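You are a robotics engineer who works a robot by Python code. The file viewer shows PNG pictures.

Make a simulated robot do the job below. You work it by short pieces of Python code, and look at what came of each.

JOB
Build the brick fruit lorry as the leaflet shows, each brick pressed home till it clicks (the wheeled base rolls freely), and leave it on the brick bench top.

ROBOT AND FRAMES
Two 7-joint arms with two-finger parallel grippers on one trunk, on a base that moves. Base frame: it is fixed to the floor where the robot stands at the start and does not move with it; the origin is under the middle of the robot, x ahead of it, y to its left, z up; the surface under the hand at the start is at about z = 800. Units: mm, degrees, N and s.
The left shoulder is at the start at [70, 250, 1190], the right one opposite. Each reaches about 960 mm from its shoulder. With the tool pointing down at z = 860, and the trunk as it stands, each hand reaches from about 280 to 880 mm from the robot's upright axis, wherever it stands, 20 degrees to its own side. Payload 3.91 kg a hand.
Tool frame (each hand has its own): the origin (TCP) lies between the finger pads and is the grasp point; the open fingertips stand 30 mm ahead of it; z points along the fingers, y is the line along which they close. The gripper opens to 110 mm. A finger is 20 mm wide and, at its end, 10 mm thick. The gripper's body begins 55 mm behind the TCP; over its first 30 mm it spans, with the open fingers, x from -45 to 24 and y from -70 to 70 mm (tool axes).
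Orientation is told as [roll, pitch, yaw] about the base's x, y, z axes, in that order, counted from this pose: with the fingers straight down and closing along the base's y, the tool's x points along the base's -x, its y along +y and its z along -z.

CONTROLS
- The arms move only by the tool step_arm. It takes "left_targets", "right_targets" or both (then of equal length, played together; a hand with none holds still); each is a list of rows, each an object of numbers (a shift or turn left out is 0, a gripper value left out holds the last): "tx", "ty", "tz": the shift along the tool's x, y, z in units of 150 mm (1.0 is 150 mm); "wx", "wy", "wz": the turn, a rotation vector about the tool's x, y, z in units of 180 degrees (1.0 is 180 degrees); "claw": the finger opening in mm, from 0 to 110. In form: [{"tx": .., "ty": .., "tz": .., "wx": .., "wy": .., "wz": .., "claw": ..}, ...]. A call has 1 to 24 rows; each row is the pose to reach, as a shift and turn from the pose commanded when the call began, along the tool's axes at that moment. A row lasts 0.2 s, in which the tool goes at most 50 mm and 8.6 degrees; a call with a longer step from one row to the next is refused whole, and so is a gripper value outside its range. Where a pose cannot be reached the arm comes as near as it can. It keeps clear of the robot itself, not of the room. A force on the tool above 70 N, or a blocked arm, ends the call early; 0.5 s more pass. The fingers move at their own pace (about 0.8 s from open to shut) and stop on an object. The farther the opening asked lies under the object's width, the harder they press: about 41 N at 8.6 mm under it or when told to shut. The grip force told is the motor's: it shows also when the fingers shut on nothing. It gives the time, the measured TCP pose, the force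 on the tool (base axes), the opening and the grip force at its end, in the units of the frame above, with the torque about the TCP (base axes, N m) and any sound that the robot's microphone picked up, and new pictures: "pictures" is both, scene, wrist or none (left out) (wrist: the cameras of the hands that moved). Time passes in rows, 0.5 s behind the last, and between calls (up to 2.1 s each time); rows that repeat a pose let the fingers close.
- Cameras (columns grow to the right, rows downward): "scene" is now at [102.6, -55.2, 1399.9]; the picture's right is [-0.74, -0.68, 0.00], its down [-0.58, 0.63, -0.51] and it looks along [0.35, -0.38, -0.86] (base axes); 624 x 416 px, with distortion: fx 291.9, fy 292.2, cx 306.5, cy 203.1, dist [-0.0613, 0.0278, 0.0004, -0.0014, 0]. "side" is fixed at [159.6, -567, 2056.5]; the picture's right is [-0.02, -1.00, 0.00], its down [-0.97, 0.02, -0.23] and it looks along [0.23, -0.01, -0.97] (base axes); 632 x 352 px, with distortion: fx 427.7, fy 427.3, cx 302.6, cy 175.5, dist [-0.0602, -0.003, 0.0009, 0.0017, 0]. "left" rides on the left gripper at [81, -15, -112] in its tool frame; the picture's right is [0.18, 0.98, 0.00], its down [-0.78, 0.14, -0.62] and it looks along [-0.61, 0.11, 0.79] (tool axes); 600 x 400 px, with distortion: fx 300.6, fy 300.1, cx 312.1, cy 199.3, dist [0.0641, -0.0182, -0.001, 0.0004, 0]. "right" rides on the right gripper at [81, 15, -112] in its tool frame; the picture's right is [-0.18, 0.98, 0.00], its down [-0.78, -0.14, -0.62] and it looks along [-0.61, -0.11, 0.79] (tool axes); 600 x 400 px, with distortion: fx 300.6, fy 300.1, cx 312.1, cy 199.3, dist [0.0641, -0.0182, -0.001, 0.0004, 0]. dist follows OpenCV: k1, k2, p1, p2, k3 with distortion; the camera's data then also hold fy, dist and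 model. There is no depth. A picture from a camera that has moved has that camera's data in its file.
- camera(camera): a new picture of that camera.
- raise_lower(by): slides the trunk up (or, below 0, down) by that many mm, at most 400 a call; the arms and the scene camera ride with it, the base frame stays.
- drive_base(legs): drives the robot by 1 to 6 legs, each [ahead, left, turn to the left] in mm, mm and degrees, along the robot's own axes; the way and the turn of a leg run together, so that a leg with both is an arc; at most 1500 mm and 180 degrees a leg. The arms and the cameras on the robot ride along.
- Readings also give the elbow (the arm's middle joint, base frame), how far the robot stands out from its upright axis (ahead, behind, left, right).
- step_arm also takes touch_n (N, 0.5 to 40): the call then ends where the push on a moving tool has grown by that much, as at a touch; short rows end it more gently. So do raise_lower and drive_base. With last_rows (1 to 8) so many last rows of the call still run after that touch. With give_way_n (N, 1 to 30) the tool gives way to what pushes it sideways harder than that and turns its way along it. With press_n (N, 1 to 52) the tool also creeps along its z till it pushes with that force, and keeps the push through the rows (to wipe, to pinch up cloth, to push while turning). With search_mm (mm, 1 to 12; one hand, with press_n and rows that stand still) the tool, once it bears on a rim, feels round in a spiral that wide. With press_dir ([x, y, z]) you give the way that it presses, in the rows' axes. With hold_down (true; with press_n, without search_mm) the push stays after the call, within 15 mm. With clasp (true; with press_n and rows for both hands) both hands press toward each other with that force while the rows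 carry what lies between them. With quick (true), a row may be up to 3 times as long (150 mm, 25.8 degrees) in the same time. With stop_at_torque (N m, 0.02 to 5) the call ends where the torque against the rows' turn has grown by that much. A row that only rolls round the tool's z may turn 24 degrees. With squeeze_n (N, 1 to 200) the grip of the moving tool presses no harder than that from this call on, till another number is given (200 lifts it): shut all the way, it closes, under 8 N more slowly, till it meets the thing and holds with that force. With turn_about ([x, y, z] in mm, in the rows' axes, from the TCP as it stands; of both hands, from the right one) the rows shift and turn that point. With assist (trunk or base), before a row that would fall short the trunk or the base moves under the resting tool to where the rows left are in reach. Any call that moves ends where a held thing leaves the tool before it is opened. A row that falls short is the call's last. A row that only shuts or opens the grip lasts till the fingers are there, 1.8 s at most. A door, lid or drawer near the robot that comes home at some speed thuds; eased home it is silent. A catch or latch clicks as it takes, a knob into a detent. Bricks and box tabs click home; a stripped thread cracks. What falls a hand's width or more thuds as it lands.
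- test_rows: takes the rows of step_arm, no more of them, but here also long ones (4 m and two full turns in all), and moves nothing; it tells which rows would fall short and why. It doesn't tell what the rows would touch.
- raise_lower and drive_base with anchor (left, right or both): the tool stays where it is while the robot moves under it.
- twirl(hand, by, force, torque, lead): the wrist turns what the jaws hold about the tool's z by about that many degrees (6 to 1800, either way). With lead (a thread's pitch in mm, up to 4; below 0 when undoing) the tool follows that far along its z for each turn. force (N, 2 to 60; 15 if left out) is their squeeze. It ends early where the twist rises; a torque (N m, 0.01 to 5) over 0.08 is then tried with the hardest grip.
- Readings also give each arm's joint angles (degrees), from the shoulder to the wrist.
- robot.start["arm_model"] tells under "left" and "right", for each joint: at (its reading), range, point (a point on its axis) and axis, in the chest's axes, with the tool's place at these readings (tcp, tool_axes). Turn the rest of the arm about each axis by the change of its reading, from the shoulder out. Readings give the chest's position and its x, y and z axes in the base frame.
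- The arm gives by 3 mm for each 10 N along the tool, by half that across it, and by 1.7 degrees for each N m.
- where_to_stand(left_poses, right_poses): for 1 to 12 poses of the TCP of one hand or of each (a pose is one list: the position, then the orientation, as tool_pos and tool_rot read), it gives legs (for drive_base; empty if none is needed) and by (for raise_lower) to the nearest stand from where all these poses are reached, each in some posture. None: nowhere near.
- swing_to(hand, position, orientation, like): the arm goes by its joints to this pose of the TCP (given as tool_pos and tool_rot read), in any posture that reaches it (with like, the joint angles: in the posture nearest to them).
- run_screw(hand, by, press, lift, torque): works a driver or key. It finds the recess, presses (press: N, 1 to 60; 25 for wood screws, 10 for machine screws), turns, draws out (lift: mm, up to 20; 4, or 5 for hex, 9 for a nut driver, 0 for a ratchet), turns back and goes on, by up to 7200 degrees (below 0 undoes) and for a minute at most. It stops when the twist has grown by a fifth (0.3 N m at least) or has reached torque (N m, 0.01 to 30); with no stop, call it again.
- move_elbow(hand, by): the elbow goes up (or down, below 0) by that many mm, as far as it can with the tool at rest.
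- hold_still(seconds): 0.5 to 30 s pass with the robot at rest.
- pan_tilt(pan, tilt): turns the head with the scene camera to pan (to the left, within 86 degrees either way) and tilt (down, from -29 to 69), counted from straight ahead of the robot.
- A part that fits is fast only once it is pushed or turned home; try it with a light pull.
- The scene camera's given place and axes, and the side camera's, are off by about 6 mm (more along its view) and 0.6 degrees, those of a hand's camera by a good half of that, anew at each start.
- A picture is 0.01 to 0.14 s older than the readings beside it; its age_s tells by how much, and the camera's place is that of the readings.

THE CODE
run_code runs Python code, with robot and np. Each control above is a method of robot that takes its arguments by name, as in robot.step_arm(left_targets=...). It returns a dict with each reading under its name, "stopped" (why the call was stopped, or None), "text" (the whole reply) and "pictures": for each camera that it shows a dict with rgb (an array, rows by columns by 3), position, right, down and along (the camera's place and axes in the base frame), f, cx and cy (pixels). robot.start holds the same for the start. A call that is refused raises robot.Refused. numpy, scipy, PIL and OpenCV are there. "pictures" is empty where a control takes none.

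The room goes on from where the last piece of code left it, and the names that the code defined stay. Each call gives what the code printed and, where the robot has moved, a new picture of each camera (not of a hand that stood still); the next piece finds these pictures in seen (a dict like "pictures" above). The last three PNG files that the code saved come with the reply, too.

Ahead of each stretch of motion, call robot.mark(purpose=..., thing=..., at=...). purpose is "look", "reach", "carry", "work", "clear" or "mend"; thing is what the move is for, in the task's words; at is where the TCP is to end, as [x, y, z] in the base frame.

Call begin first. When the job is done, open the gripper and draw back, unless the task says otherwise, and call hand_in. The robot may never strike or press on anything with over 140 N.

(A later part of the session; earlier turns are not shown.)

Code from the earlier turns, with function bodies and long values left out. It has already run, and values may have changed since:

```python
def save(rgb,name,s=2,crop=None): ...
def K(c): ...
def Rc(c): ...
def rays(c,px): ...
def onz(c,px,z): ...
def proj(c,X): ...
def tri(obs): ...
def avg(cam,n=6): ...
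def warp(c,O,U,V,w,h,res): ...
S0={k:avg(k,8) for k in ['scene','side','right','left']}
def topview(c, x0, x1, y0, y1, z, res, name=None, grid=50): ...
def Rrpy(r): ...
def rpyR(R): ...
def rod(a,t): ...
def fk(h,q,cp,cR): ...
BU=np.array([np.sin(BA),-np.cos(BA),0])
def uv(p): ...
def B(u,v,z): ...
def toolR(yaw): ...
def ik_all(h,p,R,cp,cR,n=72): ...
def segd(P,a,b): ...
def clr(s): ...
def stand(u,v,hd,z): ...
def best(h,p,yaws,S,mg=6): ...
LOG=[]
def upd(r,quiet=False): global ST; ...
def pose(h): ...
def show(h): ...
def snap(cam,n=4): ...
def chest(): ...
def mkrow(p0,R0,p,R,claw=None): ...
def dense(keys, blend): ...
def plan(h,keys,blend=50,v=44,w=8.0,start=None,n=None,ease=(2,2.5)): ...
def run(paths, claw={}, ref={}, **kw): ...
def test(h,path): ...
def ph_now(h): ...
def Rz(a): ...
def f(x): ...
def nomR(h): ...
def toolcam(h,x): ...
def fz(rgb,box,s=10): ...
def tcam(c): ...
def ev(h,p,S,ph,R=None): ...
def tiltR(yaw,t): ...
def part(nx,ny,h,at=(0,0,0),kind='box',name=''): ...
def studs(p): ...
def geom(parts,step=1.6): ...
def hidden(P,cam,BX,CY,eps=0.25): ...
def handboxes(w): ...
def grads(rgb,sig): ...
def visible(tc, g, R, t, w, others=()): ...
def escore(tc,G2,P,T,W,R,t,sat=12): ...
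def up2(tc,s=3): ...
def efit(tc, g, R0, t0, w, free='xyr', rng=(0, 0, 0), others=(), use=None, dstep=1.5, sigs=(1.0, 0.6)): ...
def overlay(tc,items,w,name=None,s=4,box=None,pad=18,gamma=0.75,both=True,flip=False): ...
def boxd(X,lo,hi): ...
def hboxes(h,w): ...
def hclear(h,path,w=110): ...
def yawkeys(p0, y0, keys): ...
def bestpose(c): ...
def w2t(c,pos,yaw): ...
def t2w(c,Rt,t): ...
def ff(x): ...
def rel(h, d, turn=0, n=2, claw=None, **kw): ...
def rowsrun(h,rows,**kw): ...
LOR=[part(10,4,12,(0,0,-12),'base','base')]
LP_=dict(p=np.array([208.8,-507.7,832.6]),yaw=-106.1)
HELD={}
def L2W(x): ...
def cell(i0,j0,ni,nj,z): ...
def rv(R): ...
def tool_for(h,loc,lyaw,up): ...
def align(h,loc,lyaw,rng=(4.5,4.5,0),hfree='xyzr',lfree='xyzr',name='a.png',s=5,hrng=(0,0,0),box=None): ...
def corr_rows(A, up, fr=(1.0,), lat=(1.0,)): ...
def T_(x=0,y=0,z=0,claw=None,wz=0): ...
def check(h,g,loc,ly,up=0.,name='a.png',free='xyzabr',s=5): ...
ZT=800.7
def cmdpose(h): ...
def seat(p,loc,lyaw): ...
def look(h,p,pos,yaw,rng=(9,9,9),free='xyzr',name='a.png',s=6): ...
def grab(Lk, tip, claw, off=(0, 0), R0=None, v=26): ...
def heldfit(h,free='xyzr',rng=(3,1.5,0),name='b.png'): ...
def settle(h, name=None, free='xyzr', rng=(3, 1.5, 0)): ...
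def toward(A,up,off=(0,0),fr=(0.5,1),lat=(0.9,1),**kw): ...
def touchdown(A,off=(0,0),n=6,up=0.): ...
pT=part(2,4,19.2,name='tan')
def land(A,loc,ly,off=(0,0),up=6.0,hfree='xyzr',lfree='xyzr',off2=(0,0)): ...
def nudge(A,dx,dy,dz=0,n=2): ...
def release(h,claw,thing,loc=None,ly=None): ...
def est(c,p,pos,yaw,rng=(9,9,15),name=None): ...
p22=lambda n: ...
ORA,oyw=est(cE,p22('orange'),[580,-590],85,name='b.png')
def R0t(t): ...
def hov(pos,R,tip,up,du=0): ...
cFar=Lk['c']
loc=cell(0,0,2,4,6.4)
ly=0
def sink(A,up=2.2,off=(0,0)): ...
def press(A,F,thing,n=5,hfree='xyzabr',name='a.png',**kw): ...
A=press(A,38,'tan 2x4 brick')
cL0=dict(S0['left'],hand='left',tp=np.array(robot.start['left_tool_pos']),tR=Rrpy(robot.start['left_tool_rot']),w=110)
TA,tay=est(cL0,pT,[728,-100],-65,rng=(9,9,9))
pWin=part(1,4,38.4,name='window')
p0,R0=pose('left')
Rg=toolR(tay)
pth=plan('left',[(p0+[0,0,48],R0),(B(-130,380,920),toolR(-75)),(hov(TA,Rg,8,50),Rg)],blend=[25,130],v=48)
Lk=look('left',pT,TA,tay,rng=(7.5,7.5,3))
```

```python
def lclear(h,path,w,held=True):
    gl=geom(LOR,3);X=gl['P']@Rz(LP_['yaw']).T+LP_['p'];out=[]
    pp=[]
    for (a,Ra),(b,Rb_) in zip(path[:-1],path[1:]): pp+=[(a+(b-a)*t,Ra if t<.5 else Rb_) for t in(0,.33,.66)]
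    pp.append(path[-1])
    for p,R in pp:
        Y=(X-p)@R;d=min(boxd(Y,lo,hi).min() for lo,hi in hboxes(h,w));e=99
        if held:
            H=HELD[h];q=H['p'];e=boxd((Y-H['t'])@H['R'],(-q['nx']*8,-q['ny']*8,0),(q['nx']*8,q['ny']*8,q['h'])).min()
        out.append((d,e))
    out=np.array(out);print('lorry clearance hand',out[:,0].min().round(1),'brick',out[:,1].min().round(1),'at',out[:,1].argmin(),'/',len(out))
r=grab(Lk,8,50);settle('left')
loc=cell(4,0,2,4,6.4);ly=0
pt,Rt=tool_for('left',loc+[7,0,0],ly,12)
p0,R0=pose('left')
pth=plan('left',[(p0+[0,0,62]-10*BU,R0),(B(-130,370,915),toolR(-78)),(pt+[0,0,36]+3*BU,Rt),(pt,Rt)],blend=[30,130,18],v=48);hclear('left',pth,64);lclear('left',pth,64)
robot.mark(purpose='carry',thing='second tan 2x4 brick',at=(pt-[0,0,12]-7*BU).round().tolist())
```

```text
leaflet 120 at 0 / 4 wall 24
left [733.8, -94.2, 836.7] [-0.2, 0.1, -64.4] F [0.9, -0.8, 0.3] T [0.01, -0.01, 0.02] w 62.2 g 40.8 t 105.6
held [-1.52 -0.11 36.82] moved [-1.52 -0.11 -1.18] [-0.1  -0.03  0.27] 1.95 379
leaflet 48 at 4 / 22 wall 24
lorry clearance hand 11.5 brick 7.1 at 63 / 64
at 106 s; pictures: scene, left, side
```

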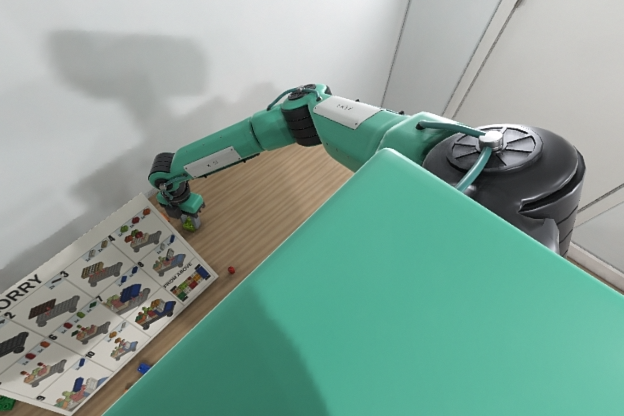

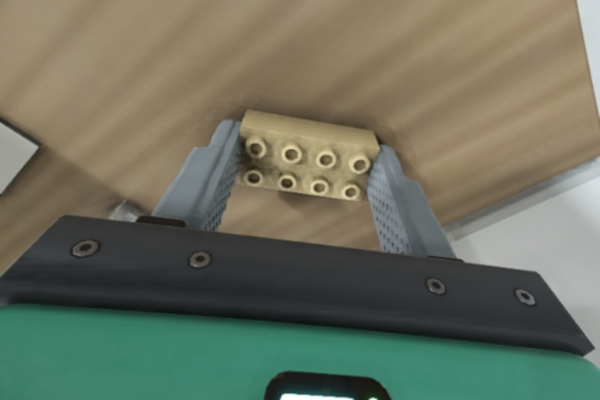

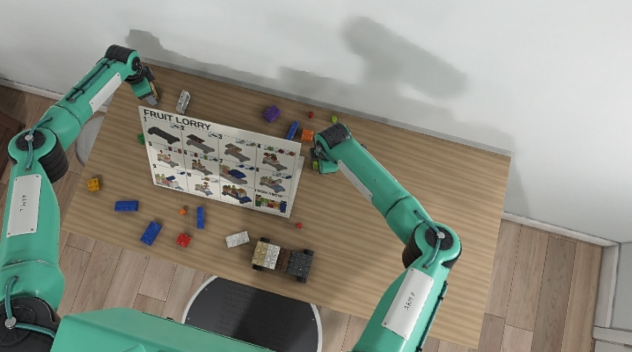

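```python
pth=plan('left',[(p0+[0,0,62]-10*BU,R0),(B(-130,370,915),toolR(-78)),(pt+[0,0,36]+3*BU,Rt),(pt,Rt)],blend=[30,130,18],v=48,ease=(2,5));print(len(pth))
r=run({'left':pth})
A=align('left',loc,ly,rng=(6,6,0),name='b.png')
if abs(A['e'][0]-7)<6 and abs(A['e'][1])<6 and abs(A['e'][2]-12)<4:
    r=toward(A,5.8,(0.3,0))
    A=align('left',loc,ly,rng=(0,0,0),name=None)
    r=sink(A,off=(-0.2,0))
    A=align('left',loc,ly,rng=(0,0,0))
```

```text
24
["left joints allow a turn about the tool's z of: [210.0, -210.0]"]
left [204.3, -510.5, 886.1] [0.2, 0.0, -106.3] F [-0.3, 0.0, -0.3] w 62.2 g 41.0 q [50.9, 7.8, -101.0, 106.1, 47.9, -87.2, 13.5] el [369.3, -179.6, 1108.9] chest [-68.7, -350.7, 1363.5] t 111.5
held [-1.63 -0.06 36.82] moved [-0.11  0.06  0.  ] [ 0.   -0.   -0.11] 2.25 379
lorry [ 207.7 -507.6  832.4] -106.59 shift(l) [-0.8  0.1 -0.2] 2.09 813
brick off target (lorry axes) [ 5.33 -2.47 10.  ] yaw 0.21
left [208.8, -507.0, 882.2] [0.1, 0.3, -106.8] F [0.0, 0.9, -0.3] T [0.0, 0.03, -0.05] w 62.2 g 40.7 t 112.2
held [-1.45 -0.06 36.64] moved [ 0.17 -0.   -0.18] [-0.    0.    0.09] 2.11 379
lorry [ 208.  -507.4  833. ] -106.62 shift(l) [-0.3  0.2  0.4] 2.21 786
brick off target (lorry axes) [0.14 0.99 5.6 ] yaw -0.48
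left [207.7, -506.9, 879.6] [0.0, 0.1, -106.3] F [-0.2, -0.3, 4.0] T [-0.02, -0.01, 0.01] w 62.2 g 40.7 t 113.4
held [-1.46 -0.05 36.62] moved [-0.01  0.01 -0.01] [ 0.   -0.   -0.17] 2.17 378
lorry [ 207.4 -507.8  832.9] -106.63 shift(l) [ 0.6 -0.4  0.3] 2.22 781
brick off target (lorry axes) [0.09 0.13 3.31] yaw 0.24
at 113 s; pictures: scene, left, side, b.png, a.png
```

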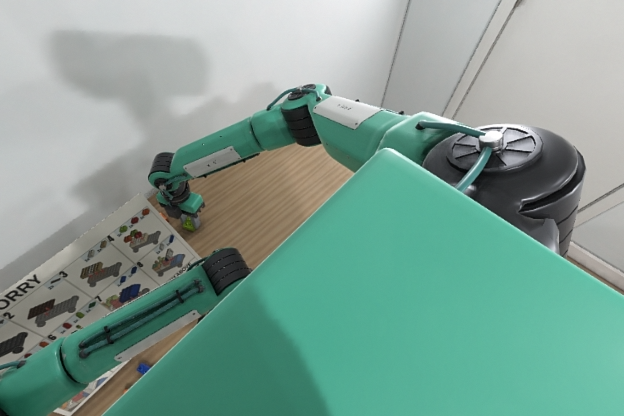

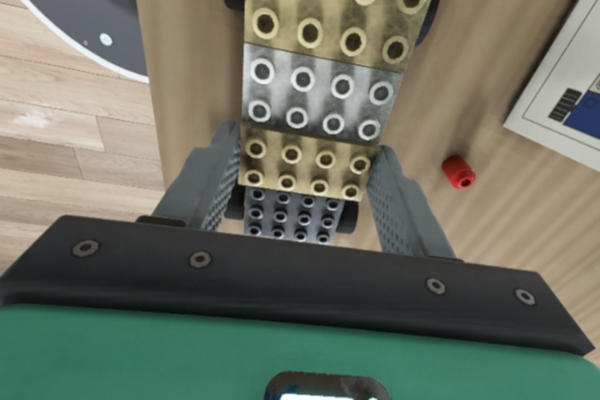

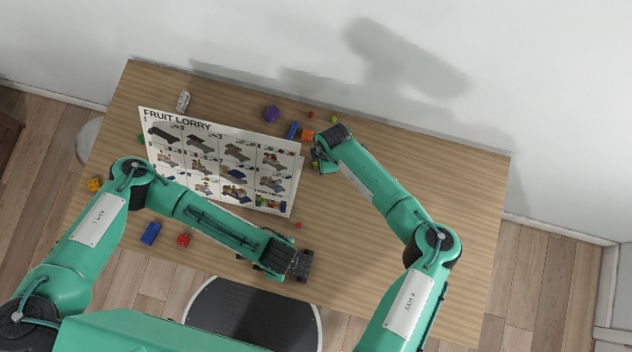

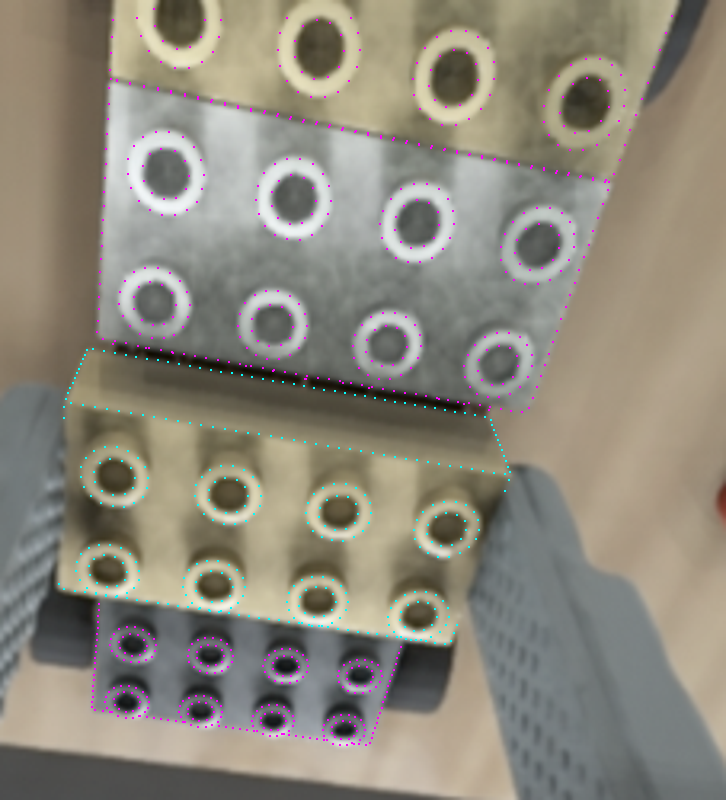

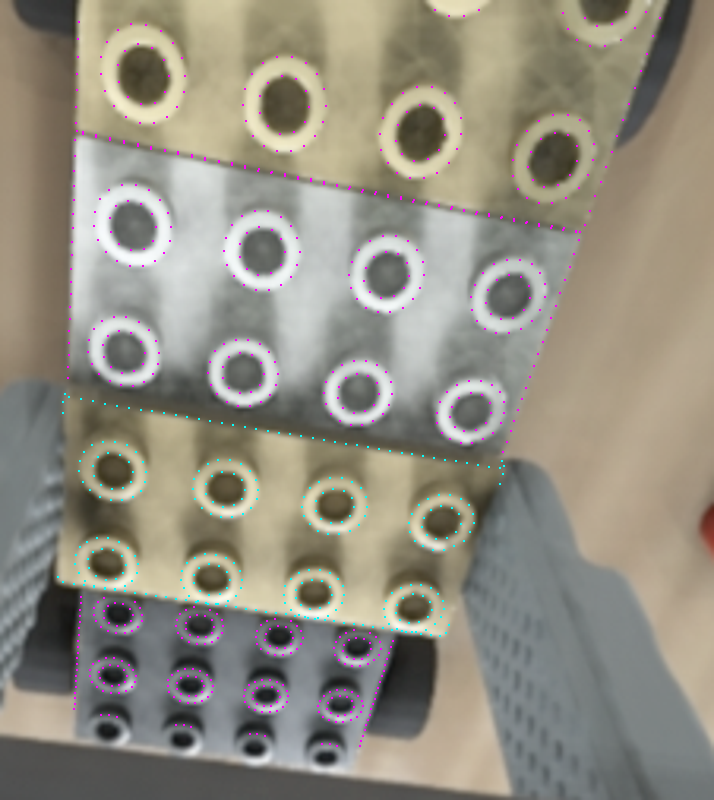

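```python
A=press(A,38,'second tan 2x4 brick')
if A['click'] and abs(A['e'][2])<1:
    release('left',80,'second tan 2x4 brick',loc,ly)
    RED=np.array([269,-222,0.]);ry=-115
    p0,R0=pose('left');Rg=toolR(ry)
    pth=plan('left',[(p0+[0,0,50],R0),(hov(RED,Rg,9,66,30),Rg),(hov(RED,Rg,9,48),Rg)],blend=[25,30],v=46)
    hclear('left',pth,80);lclear('left',pth,80,False)
    robot.mark(purpose='reach',thing='red 2x2 brick',at=hov(RED,Rg,9,0).round().tolist())
    r=run({'left':pth},claw={'left':[80,80,80,54]})
    Lk=look('left',p22('red'),RED,ry,rng=(9,9,15),name='b.png')
```

```text
['heard: click']
left [207.2, -508.9, 876.0] [0.1, -0.2, -106.3] F [-0.6, 0.3, 37.4] T [0.16, 0.09, 0.04] w 62.2 g 41.0 t 114.6
held [-1.030e+00  2.000e-02  3.588e+01] moved [ 0.43  0.08 -0.74] [-0.29 -0.28 -0.3 ] 2.2 377
lorry [ 206.9 -509.8  832.8] -106.62 shift(l) [2.1 0.  0.2] 2.21 776
brick off target (lorry axes) [-0.1   0.23  0.43] yaw 0.37
left [208.5, -506.6, 874.0] [0.3, 0.1, -106.2] F [-0.4, -0.1, -0.5] T [-0.01, 0.01, -0.02] w 80.3 g 0.1 t 115.7
leaflet 80 at 0 / 10 wall 427
lorry clearance hand 7.3 brick 99.0 at 0 / 28
["left joints allow a turn about the tool's z of: [180.0, -270.0]"]
left [268.3, -220.4, 888.0] [0.0, -0.1, -114.7] F [0.6, -0.2, -0.3] w 54.4 g 0.2 q [55.8, 54.0, -110.8, 130.7, 40.2, -70.7, -8.6] el [346.6, 114.5, 1214.2] chest [-68.1, -347.9, 1361.6] t 118.1
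brick in tool [ 1.26  0.57 89.91] world [ 269.9 -219.5  798.3] -118.5 score 1.79 263
at 118 s; pictures: scene, left, side, a.png, b.png
```

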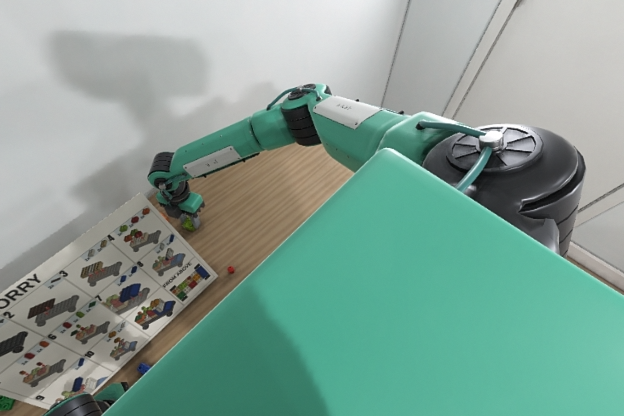

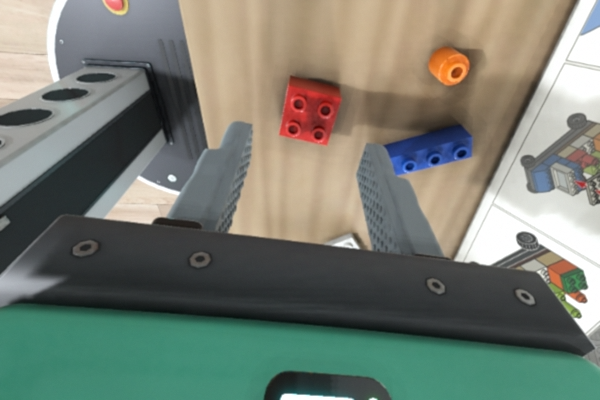

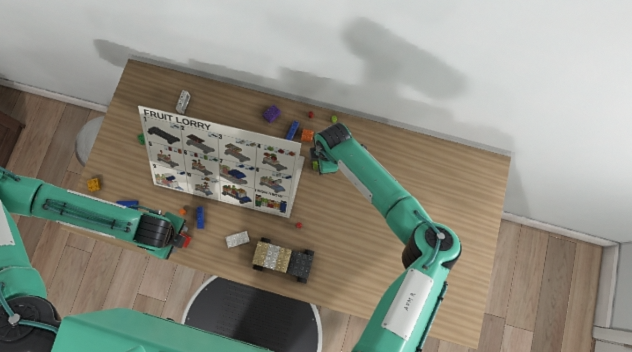

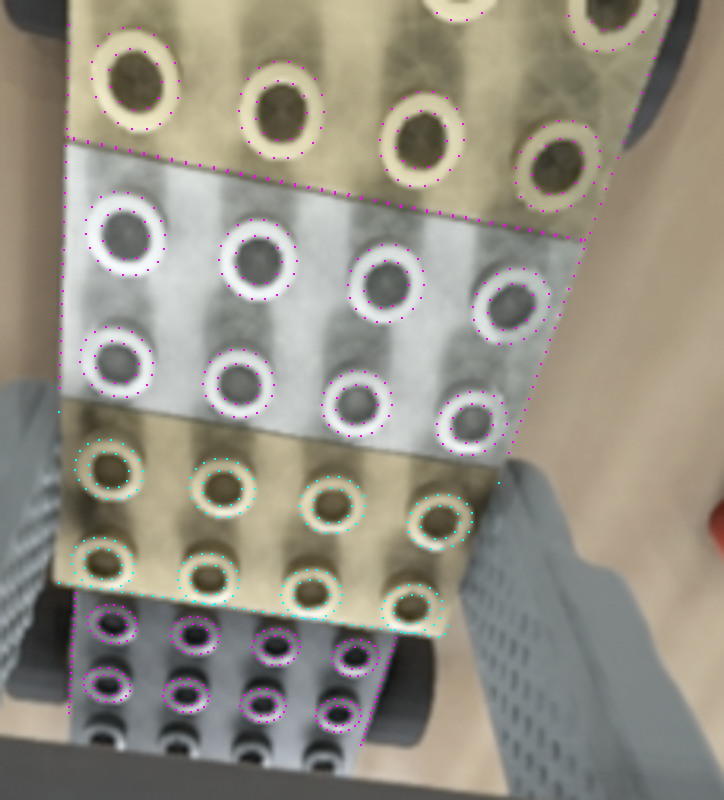

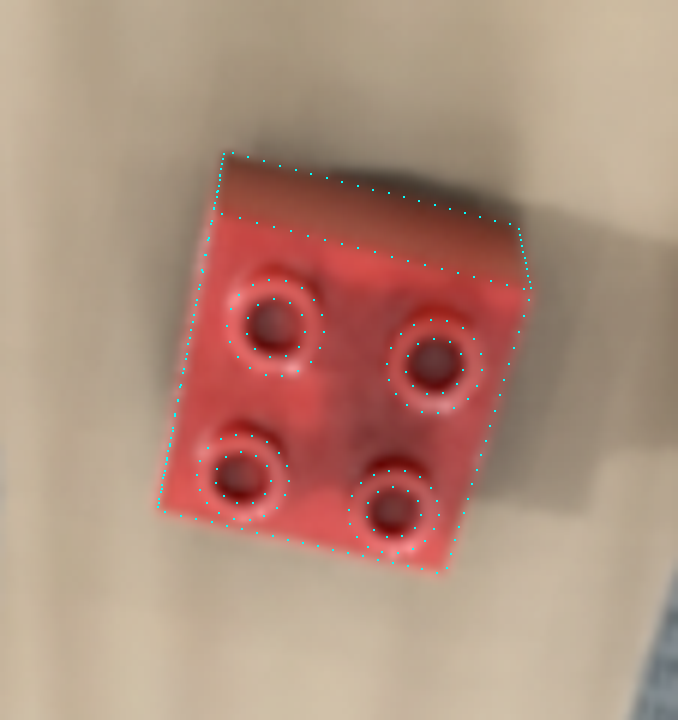

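```python
def refit(Lk):
    c=Lk['c'];R,t,scv,n=efit(tcam(c),Lk['g'],*w2t(c,np.r_[Lk['pw'][:2],ZT],Lk['yw']),c['w'],'xyr');Lk['R'],Lk['t']=R,t;Lk['pw'],Lk['yw']=t2w(c,R,t);print('refit',t.round(2),Lk['pw'].round(1),round(Lk['yw'],2))
def tablez(h):
    c=LOG[-1];p,R=bestpose(c);H=HELD[h];print('underside by fit',(p+R@H['t'])[2].round(2),'bench',ZT)
cRed=Lk['c'];refit(Lk)
r=grab(Lk,9.5,18);settle('left');tablez('left')
LP_['p'][:2]=[210,-508]
loc=cell(2,2,2,2,25.6);ly=-90
pt,Rt=tool_for('right',loc,ly,11);print(pt,rpyR(Rt),uv(pt))
p0,R0=pose('right')
pth=plan('right',[(p0+[0,0,58]+30*BU,R0),(B(535,430,935),tiltR(-230,-8)),(pt+[0,0,22],Rt),(pt,Rt)],blend=[30,70,18],ease=(2,4));hclear('right',pth,32);lclear('right',pth,32)
robot.mark(purpose='carry',thing='lime 2x2 brick',at=(pt-[0,0,11]).round().tolist())
```

```text
refit [ 2.26  0.38 87.55] [ 270.1 -218.5  800.7] -118.27
leaflet 92 at 3 / 4 wall 444
left [272.3, -219.6, 839.2] [-0.1, 0.3, -118.5] F [0.7, -0.2, 0.2] T [-0.02, -0.04, 0.03] w 30.4 g 41.1 t 120.6
held [-1.02  0.07 38.97] moved [-1.02  0.07 -0.53] [-0.12 -0.29  0.1 ] 1.83 201
underside by fit 799.41 bench 800.7
[ 239.97365523 -483.67715914  906.59798046] [-8.48477197e-02 -8.01154103e+00  1.63285121e+02] [398.15872084 364.69244919]
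leaflet 23 at 4 / 14 wall 115
lorry clearance hand 12.8 brick 6.5 at 39 / 40
at 121 s; pictures: scene, left, side
```

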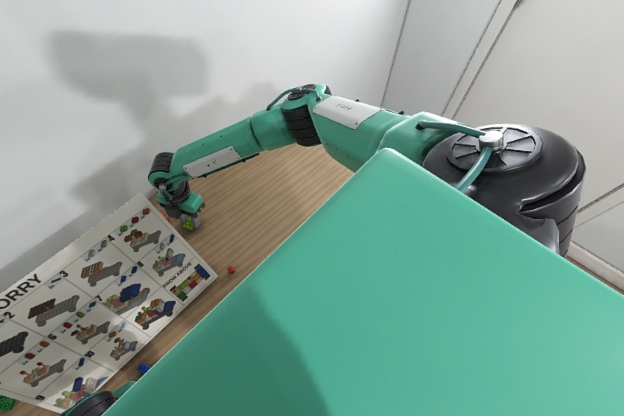

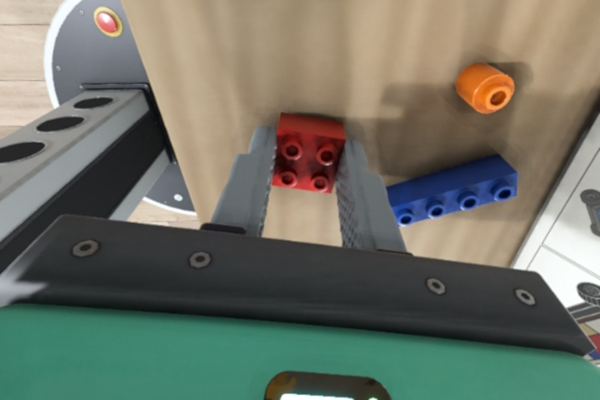

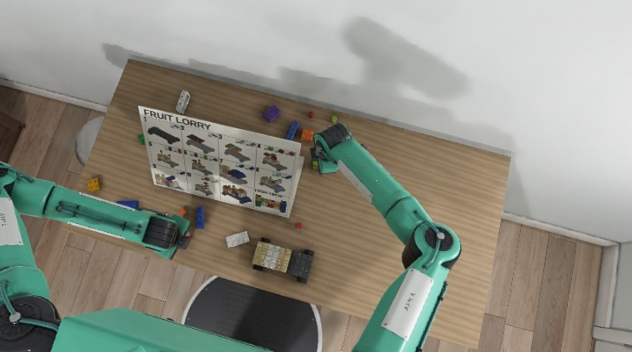

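```python
def sink(A,up=2.2,off=(0,0)):
    A=dict(A);A['ey']*=0.5 if abs(A['ey'])<0.8 else 0.9
    return toward(A,up,off,fr=(0.1,0.45,0.8,1),lat=(1,1,1,1))
r=run({'right':pth})
A=align('right',loc,ly,rng=(6,6,0),name='b.png')
if abs(A['e'][0])<6 and abs(A['e'][1])<6 and abs(A['e'][2]-11)<4:
    r=toward(A,5.8)
    A=align('right',loc,ly,rng=(0,0,0),name=None)
    r=sink(A)
    A=align('right',loc,ly,rng=(0,0,0))
```

```text
["right joints allow a turn about the tool's z of: [110.0, -280.0]"]
right [241.3, -483.6, 905.8] [0.0, -7.9, 163.1] F [-0.6, 0.7, 0.1] w 30.2 g 41.3 q [61.3, 25.0, -105.2, 115.0, -118.1, 77.4, 96.2] el [186.4, -842.6, 1180.3] chest [-69.6, -348.3, 1364.6] t 123.7
held [-0.98 -0.24 38.67] moved [-0.48 -0.19  0.84] [-0.05 -0.   -0.37] 2.02 194
lorry [ 208.8 -511.4  831.8] -106.14 shift(l) [ 3.6 -0.2 -0.8] 1.94 1156
brick off target (lorry axes) [-4.1   1.86 10.72] yaw -0.32
right [236.5, -487.1, 901.3] [0.0, -7.9, 163.6] F [0.0, -0.2, -0.5] T [0.0, -0.01, -0.02] w 30.2 g 41.1 t 124.4
held [-4.600e-01 -2.000e-02  3.789e+01] moved [ 0.52  0.22 -0.78] [0.01 0.   0.1 ] 2.01 192
lorry [ 206.8 -511.7  831.4] -106.06 shift(l) [ 0.8 -1.9 -1.2] 1.97 1153
brick off target (lorry axes) [-0.17 -0.05  7.33] yaw -0.34
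right [236.1, -486.1, 897.3] [0.0, -7.9, 163.6] F [-0.2, -0.3, 2.0] T [-0.02, 0.02, -0.03] w 30.2 g 40.4 t 125.4
held [-4.200e-01 -2.000e-02  3.777e+01] moved [ 0.04  0.   -0.13] [0.   0.   0.03] 1.99 193
lorry [ 207.4 -510.5  831.7] -106.15 shift(l) [-1.2  0.2 -0.9] 2.0 1153
brick off target (lorry axes) [ 0.04 -0.27  3.1 ] yaw -0.14
at 125 s; pictures: scene, right, side, b.png, a.png
```

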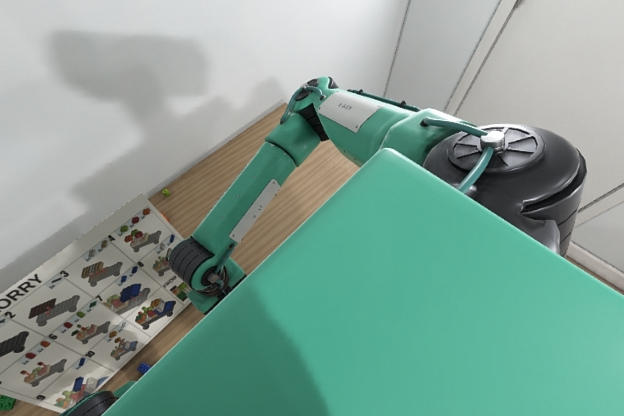

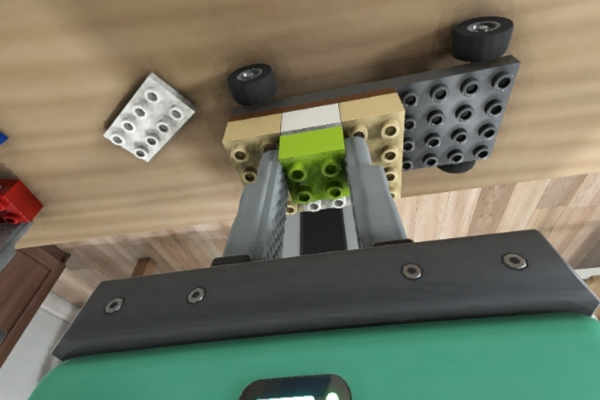

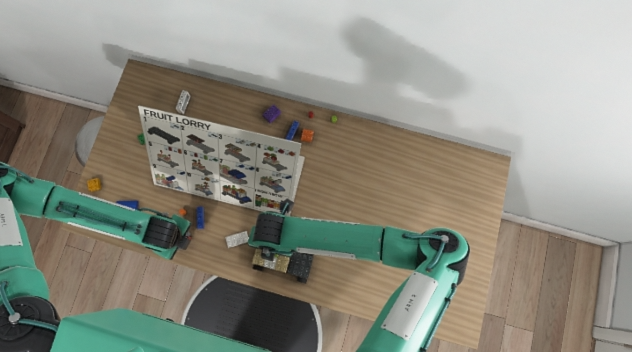

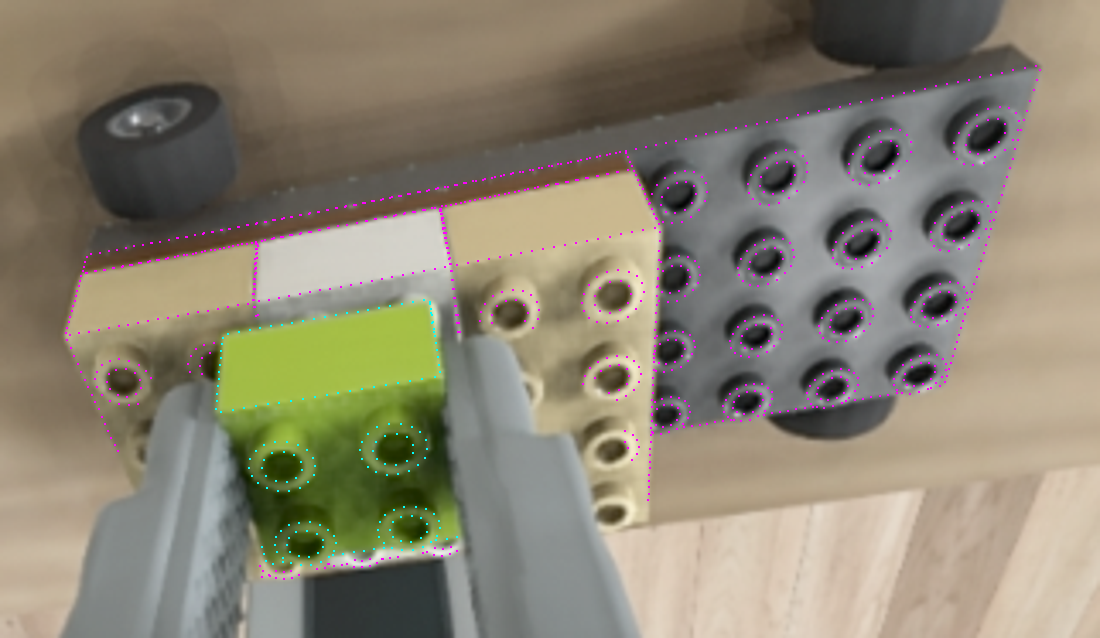

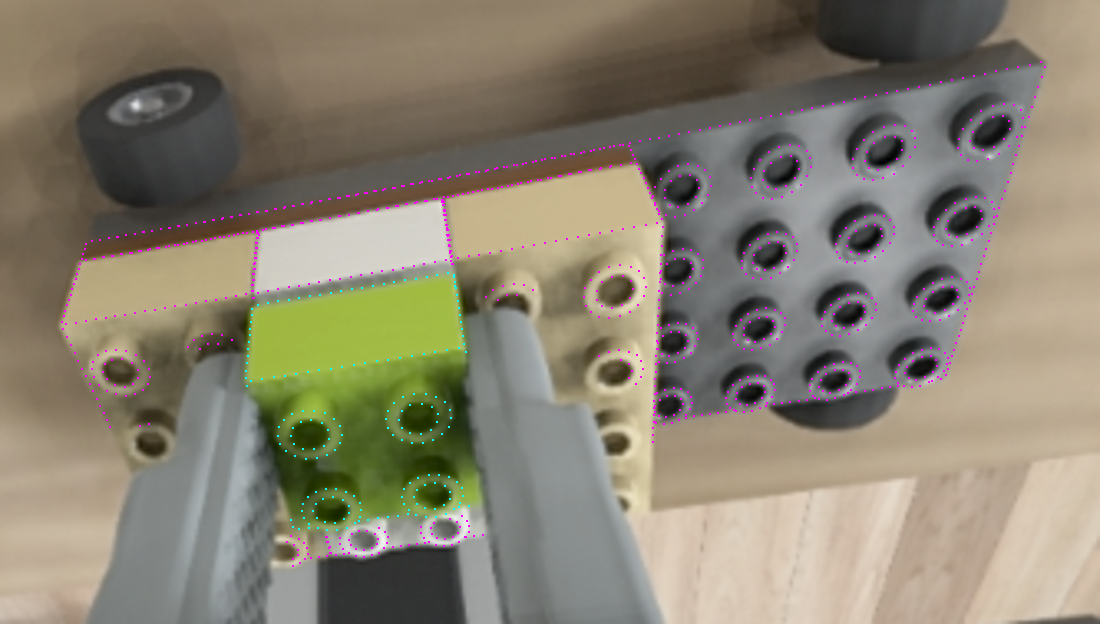

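```python
A=press(A,28,'lime 2x2 brick')
if A['click'] and abs(A['e'][2])<1:
    release('right',46,'lime 2x2 brick',loc,ly)
pR=lambda n:part(1,1,19.2,kind='round',name=n)
pB1=lambda n:part(1,4,19.2,name=n)
ORA,oyw=est(cFar,p22('orange'),ORA,oyw,rng=(3,3,3))
BL1,b1y=est(cFar,pB1('blue1b'),[598,-545],65,rng=(9,9,9),name='b.png')
RR1,_=est(cFar,pR('redr1'),[647,-606],0,rng=(9,9,0));LR,_=est(cFar,pR('limer'),[631,-674],0,rng=(9,9,0));RR2,_=est(cFar,pR('redr2'),[305,-558],0,rng=(9,9,0))
for t in(0,-10,-15,-20):
    for nm,P_,yw in(('orange',ORA,oyw),('blue1b',BL1,b1y)):
        Rg=tiltR(yw,t);print(nm,t,[ev('right',hov(P_,Rg,9,0),chest(),ph,Rg) for ph in(60,90,120)])
print(uv(onz(tcw:=dict(cFar),[(0,88),(97,280)],800.7)[0]),uv(onz(tcw,[(0,88),(97,280)],800.7)[1]))
```

```text
['heard: click']
right [238.5, -484.7, 894.4] [-0.1, -8.0, 163.6] F [-2.2, 1.3, 29.0] T [-0.07, 0.14, -0.04] w 30.2 g 40.8 t 126.6
held [-0.44  0.12 37.77] moved [-0.02  0.14  0.01] [-0.44  0.1  -0.28] 2.0 194
lorry [ 208.7 -509.4  832.1] -106.2 shift(l) [-1.4  1.  -0.5] 2.03 1120
brick off target (lorry axes) [ 0.2  -0.29 -0.42] yaw 0.2
right [236.5, -485.3, 893.7] [0.0, -8.0, 163.8] F [0.2, 0.0, 0.2] T [0.01, 0.01, -0.04] w 46.3 g 0.0 t 127.6
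orange [ 579.4 -590.9  800.7] [407. 720.] 76.9 2.0 219
blue1b [ 594.5 -546.2  800.7] [360. 723.] 65.3 1.85 131
redr1 [ 647.1 -603.4  800.7] [400. 789.] -2.3 1.67 71
limer [ 630.6 -674.9  800.7] [474. 793.] 1.5 1.96 70
redr2 [ 306.4 -559.5  800.7] [453. 450.] 1.4 1.69 71
orange 0 [(65, 20), (62, 26), (55, 25)]
blue1b 0 [(43, 15), (31, 18), (17, 18)]
orange -10 [(91, 21), (91, 30), (85, 29)]
blue1b -10 [(57, 20), (53, 25), (46, 24)]
orange -15 [(104, 21), (105, 32), (101, 30)]
blue1b -15 [(66, 20), (66, 28), (61, 26)]
orange -20 [(117, 21), (119, 34), (116, 32)]
blue1b -20 [(77, 20), (79, 30), (76, 29)]
[443.04038723 825.74910886] [211.02780661 827.68972176]
at 128 s; pictures: scene, right, side, a.png, b.png
```

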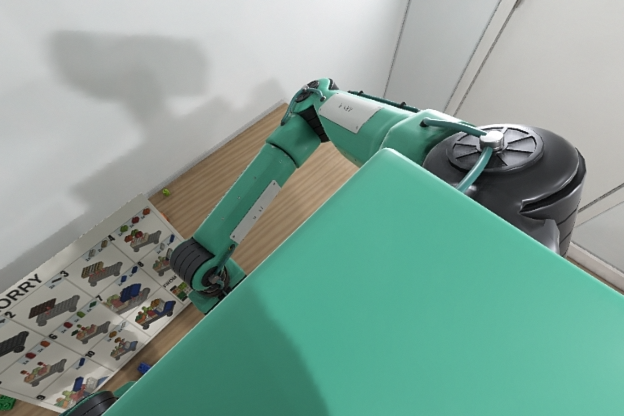

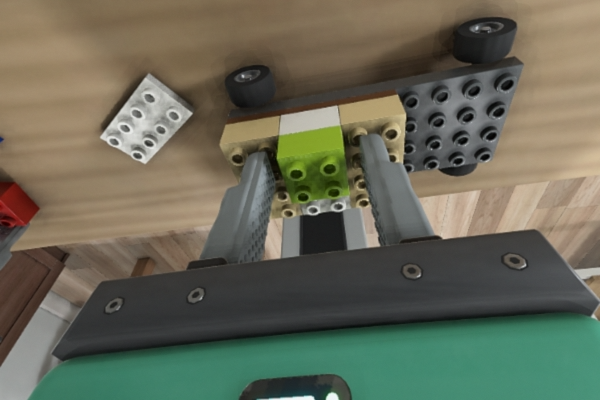

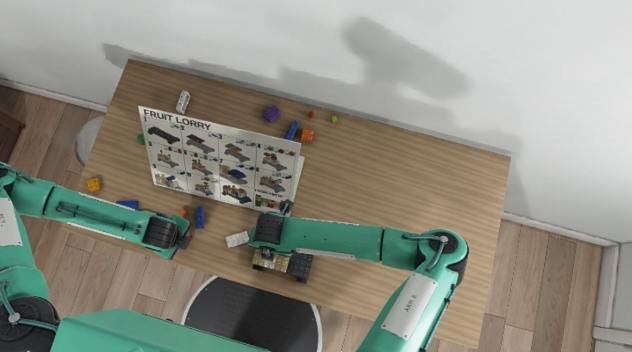

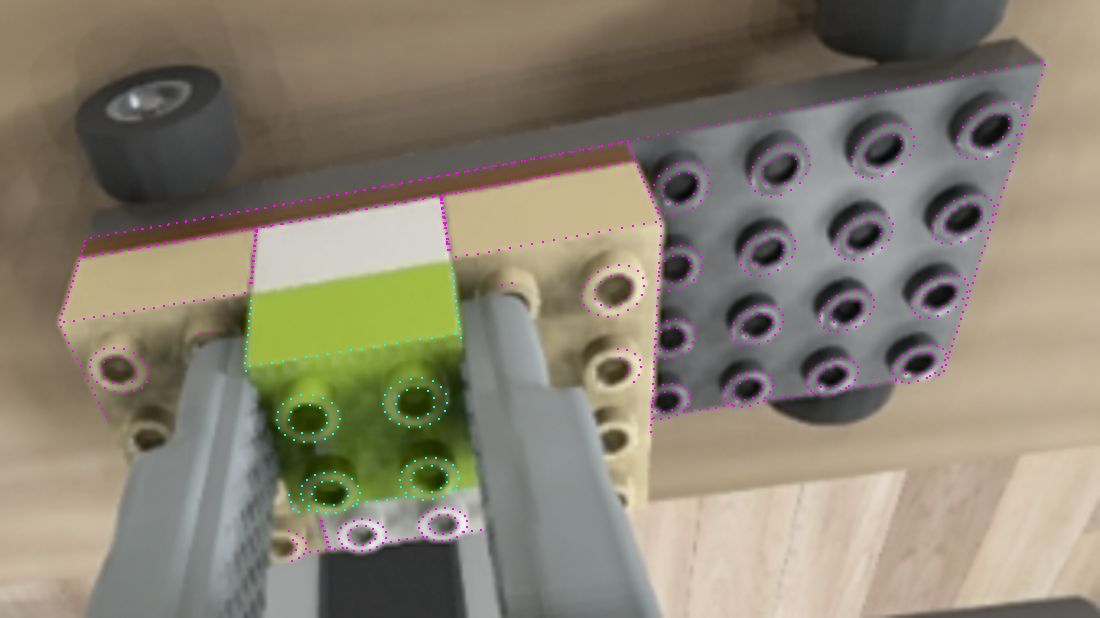

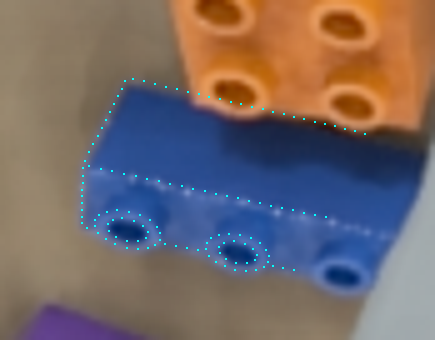

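```python
def aclear(h,path):
    ph=ph_now(h)[0];ph=round(ph/10)*10;o=[]
    for p,R in path:
        L=[s for s in ik_all(h,p,R,*chest(),n=36) if abs(s['ph']-max(ph,90))<=10]
        o.append(int(min(clr(s) for s in L)) if L else -1)
    print('arm axis to leaflet',o)
p0,R0=pose('right');Rg=tiltR(oyw,-10)
pth=plan('right',[(p0+[0,0,42],R0),(B(535,420,940),tiltR(-228,-8)),(B(525,660,915),tiltR(oyw+8,-10)),(hov(ORA,Rg,9,45,12),Rg)],blend=[22,70,60])
hclear('right',pth,52);lclear('right',pth,46,False);aclear('right',pth)
robot.mark(purpose='reach',thing='orange 2x2 brick',at=hov(ORA,Rg,9,0).round().tolist())
```

```text
leaflet 44 at 8 / 16 wall 45
lorry clearance hand 6.1 brick 99.0 at 0 / 46
arm axis to leaflet [200, 208, 200, 198, 197, 192, 182, 164, 149, 143, 143, 141, 133, 118, 108, 104]
at 128 s; pictures: none, as the robot has not moved
```

```python
r=run({'right':pth},claw={'right':[46,46,46,52]});print(ph_now('right'))
Lk=look('right',p22('orange'),ORA,oyw,rng=(4.5,4.5,3));refit(Lk)
cFar2=Lk['c']
```

```text
["right joints allow a turn about the tool's z of: [50.0, -290.0]"]
right [574.4, -611.1, 884.0] [-0.1, -10.0, 76.6] F [-0.1, -0.9, 0.0] w 52.2 g 0.2 q [63.2, 14.1, -85.9, 54.7, -101.9, 66.8, 126.8] el [236.4, -784.4, 1186.0] chest [-68.4, -347.9, 1363.4] t 131.2
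(np.float64(99.0), 110)
brick in tool [-6.4   0.21 86.27] world [ 579.4 -591.   800.6] 76.89 score 2.14 236
refit [-6.34  0.22 86.16] [ 579.4 -591.   800.7] 76.9
at 131 s; pictures: scene, right, side, a.png
```

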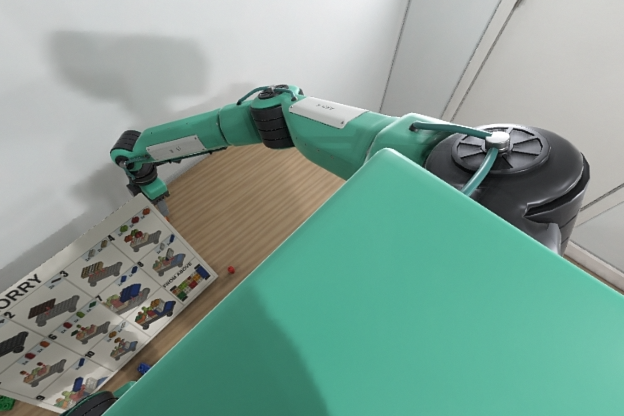

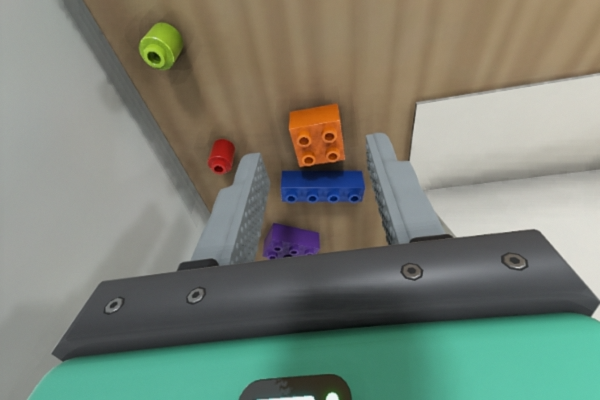

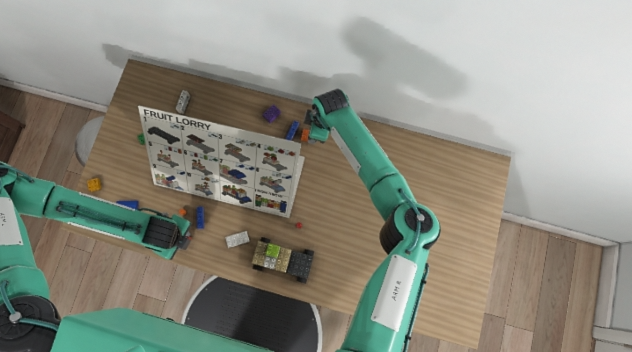

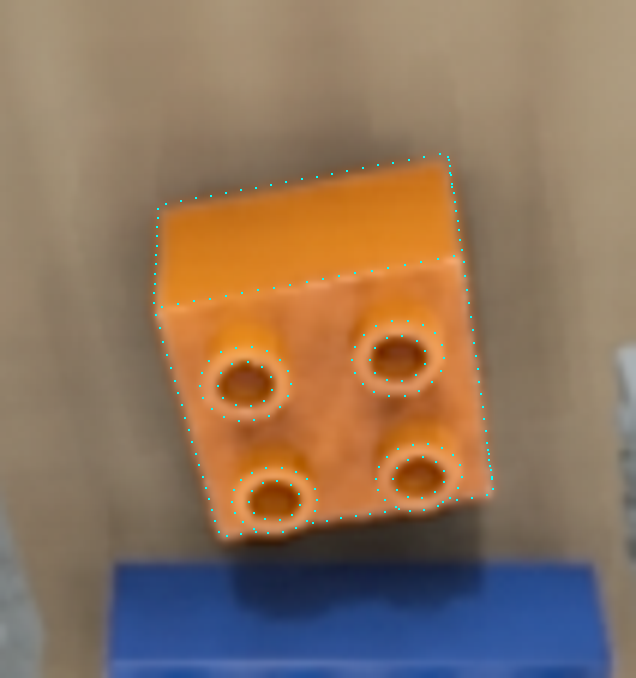

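```python
r=grab(Lk,9.5,18,off=(2,0),R0=R0t(-10));settle('right');tablez('right')
LP_['p'][:2]=[207,-508]
loc=cell(4,0,2,2,25.6);ly=0
pt,Rt=tool_for('left',loc+[5,-3,0],ly,12)
p0,R0=pose('left')
pth=plan('left',[(p0+[0,0,75]+15*BU,R0),(pt+[0,0,32]+2*BU,Rt),(pt,Rt)],blend=[40,16],ease=(2,5));hclear('left',pth,32);lclear('left',pth,32)
robot.mark(purpose='carry',thing='red 2x2 brick',at=tool_for('left',loc,ly,0)[0].round().tolist())
r=run({'left':pth})
A=align('left',loc,ly,rng=(6,6,0),name='b.png')
if abs(A['e'][0]-5)<6 and abs(A['e'][1]+3)<6 and abs(A['e'][2]-12)<4:
    r=toward(A,6,(0.5,-0.3))
    A=align('left',loc,ly,rng=(0,0,0),name=None)
    r=sink(A)
    A=align('left',loc,ly,rng=(0,0,0))
```

```text
leaflet 72 at 1 / 4 wall 45
right [579.3, -590.7, 838.6] [0.1, -10.0, 77.1] F [-0.2, -0.8, 0.3] T [0.0, 0.0, -0.02] w 30.2 g 40.2 t 132.9
held [ 5.690e+00 -2.000e-02  3.799e+01] moved [ 2.07 -0.02 -1.02] [ 0.15 -0.01  0.2 ] 2.05 196
underside by fit 800.26 bench 800.7
leaflet 102 at 0 / 12 wall 443
lorry clearance hand 10.2 brick 6.0 at 33 / 34
["left joints allow a turn about the tool's z of: [220.0, -210.0]"]
left [187.4, -506.9, 910.5] [-0.1, 0.2, -106.1] F [0.2, -0.4, -0.4] w 30.4 g 41.0 q [51.6, 7.0, -100.5, 110.1, 49.1, -90.7, 16.8] el [370.9, -189.1, 1112.4] chest [-67.4, -350.0, 1362.5] t 135.6
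held [-0.93 -0.   38.71] moved [ 0.09 -0.07 -0.25] [-0.    0.    0.27] 1.96 201
lorry [ 207.5 -507.7  834. ] -106.63 shift(l) [-0.4  0.4  1.4] 1.97 1055
brick off target (lorry axes) [ 5.23 -4.45 11.84] yaw 0.14
left [192.5, -503.0, 905.4] [-0.1, 0.2, -106.1] F [-0.1, -0.4, -0.1] T [-0.01, 0.02, 0.0] w 30.4 g 40.8 t 136.3
held [-0.71 -0.08 38.31] moved [ 0.22 -0.08 -0.4 ] [-0.    0.    0.09] 1.95 201
lorry [ 208.4 -507.2  833.6] -106.55 shift(l) [-0.7  0.7  1. ] 1.82 901
brick off target (lorry axes) [ 0.91 -0.46  8.  ] yaw 0.22
left [191.7, -503.6, 900.1] [-0.1, 0.2, -106.1] F [0.3, -0.4, 2.7] T [-0.02, -0.02, 0.0] w 30.4 g 40.9 t 137.3
held [-0.57 -0.13 38.06] moved [ 0.14 -0.05 -0.25] [ 0.   -0.   -0.24] 1.97 201
lorry [ 207.4 -508.1  833.6] -106.37 shift(l) [ 1.1 -0.7  1. ] 1.86 895
brick off target (lorry axes) [0.69 0.17 2.49] yaw 0.37
at 137 s; pictures: scene, right, left, side, b.png, a.png
```

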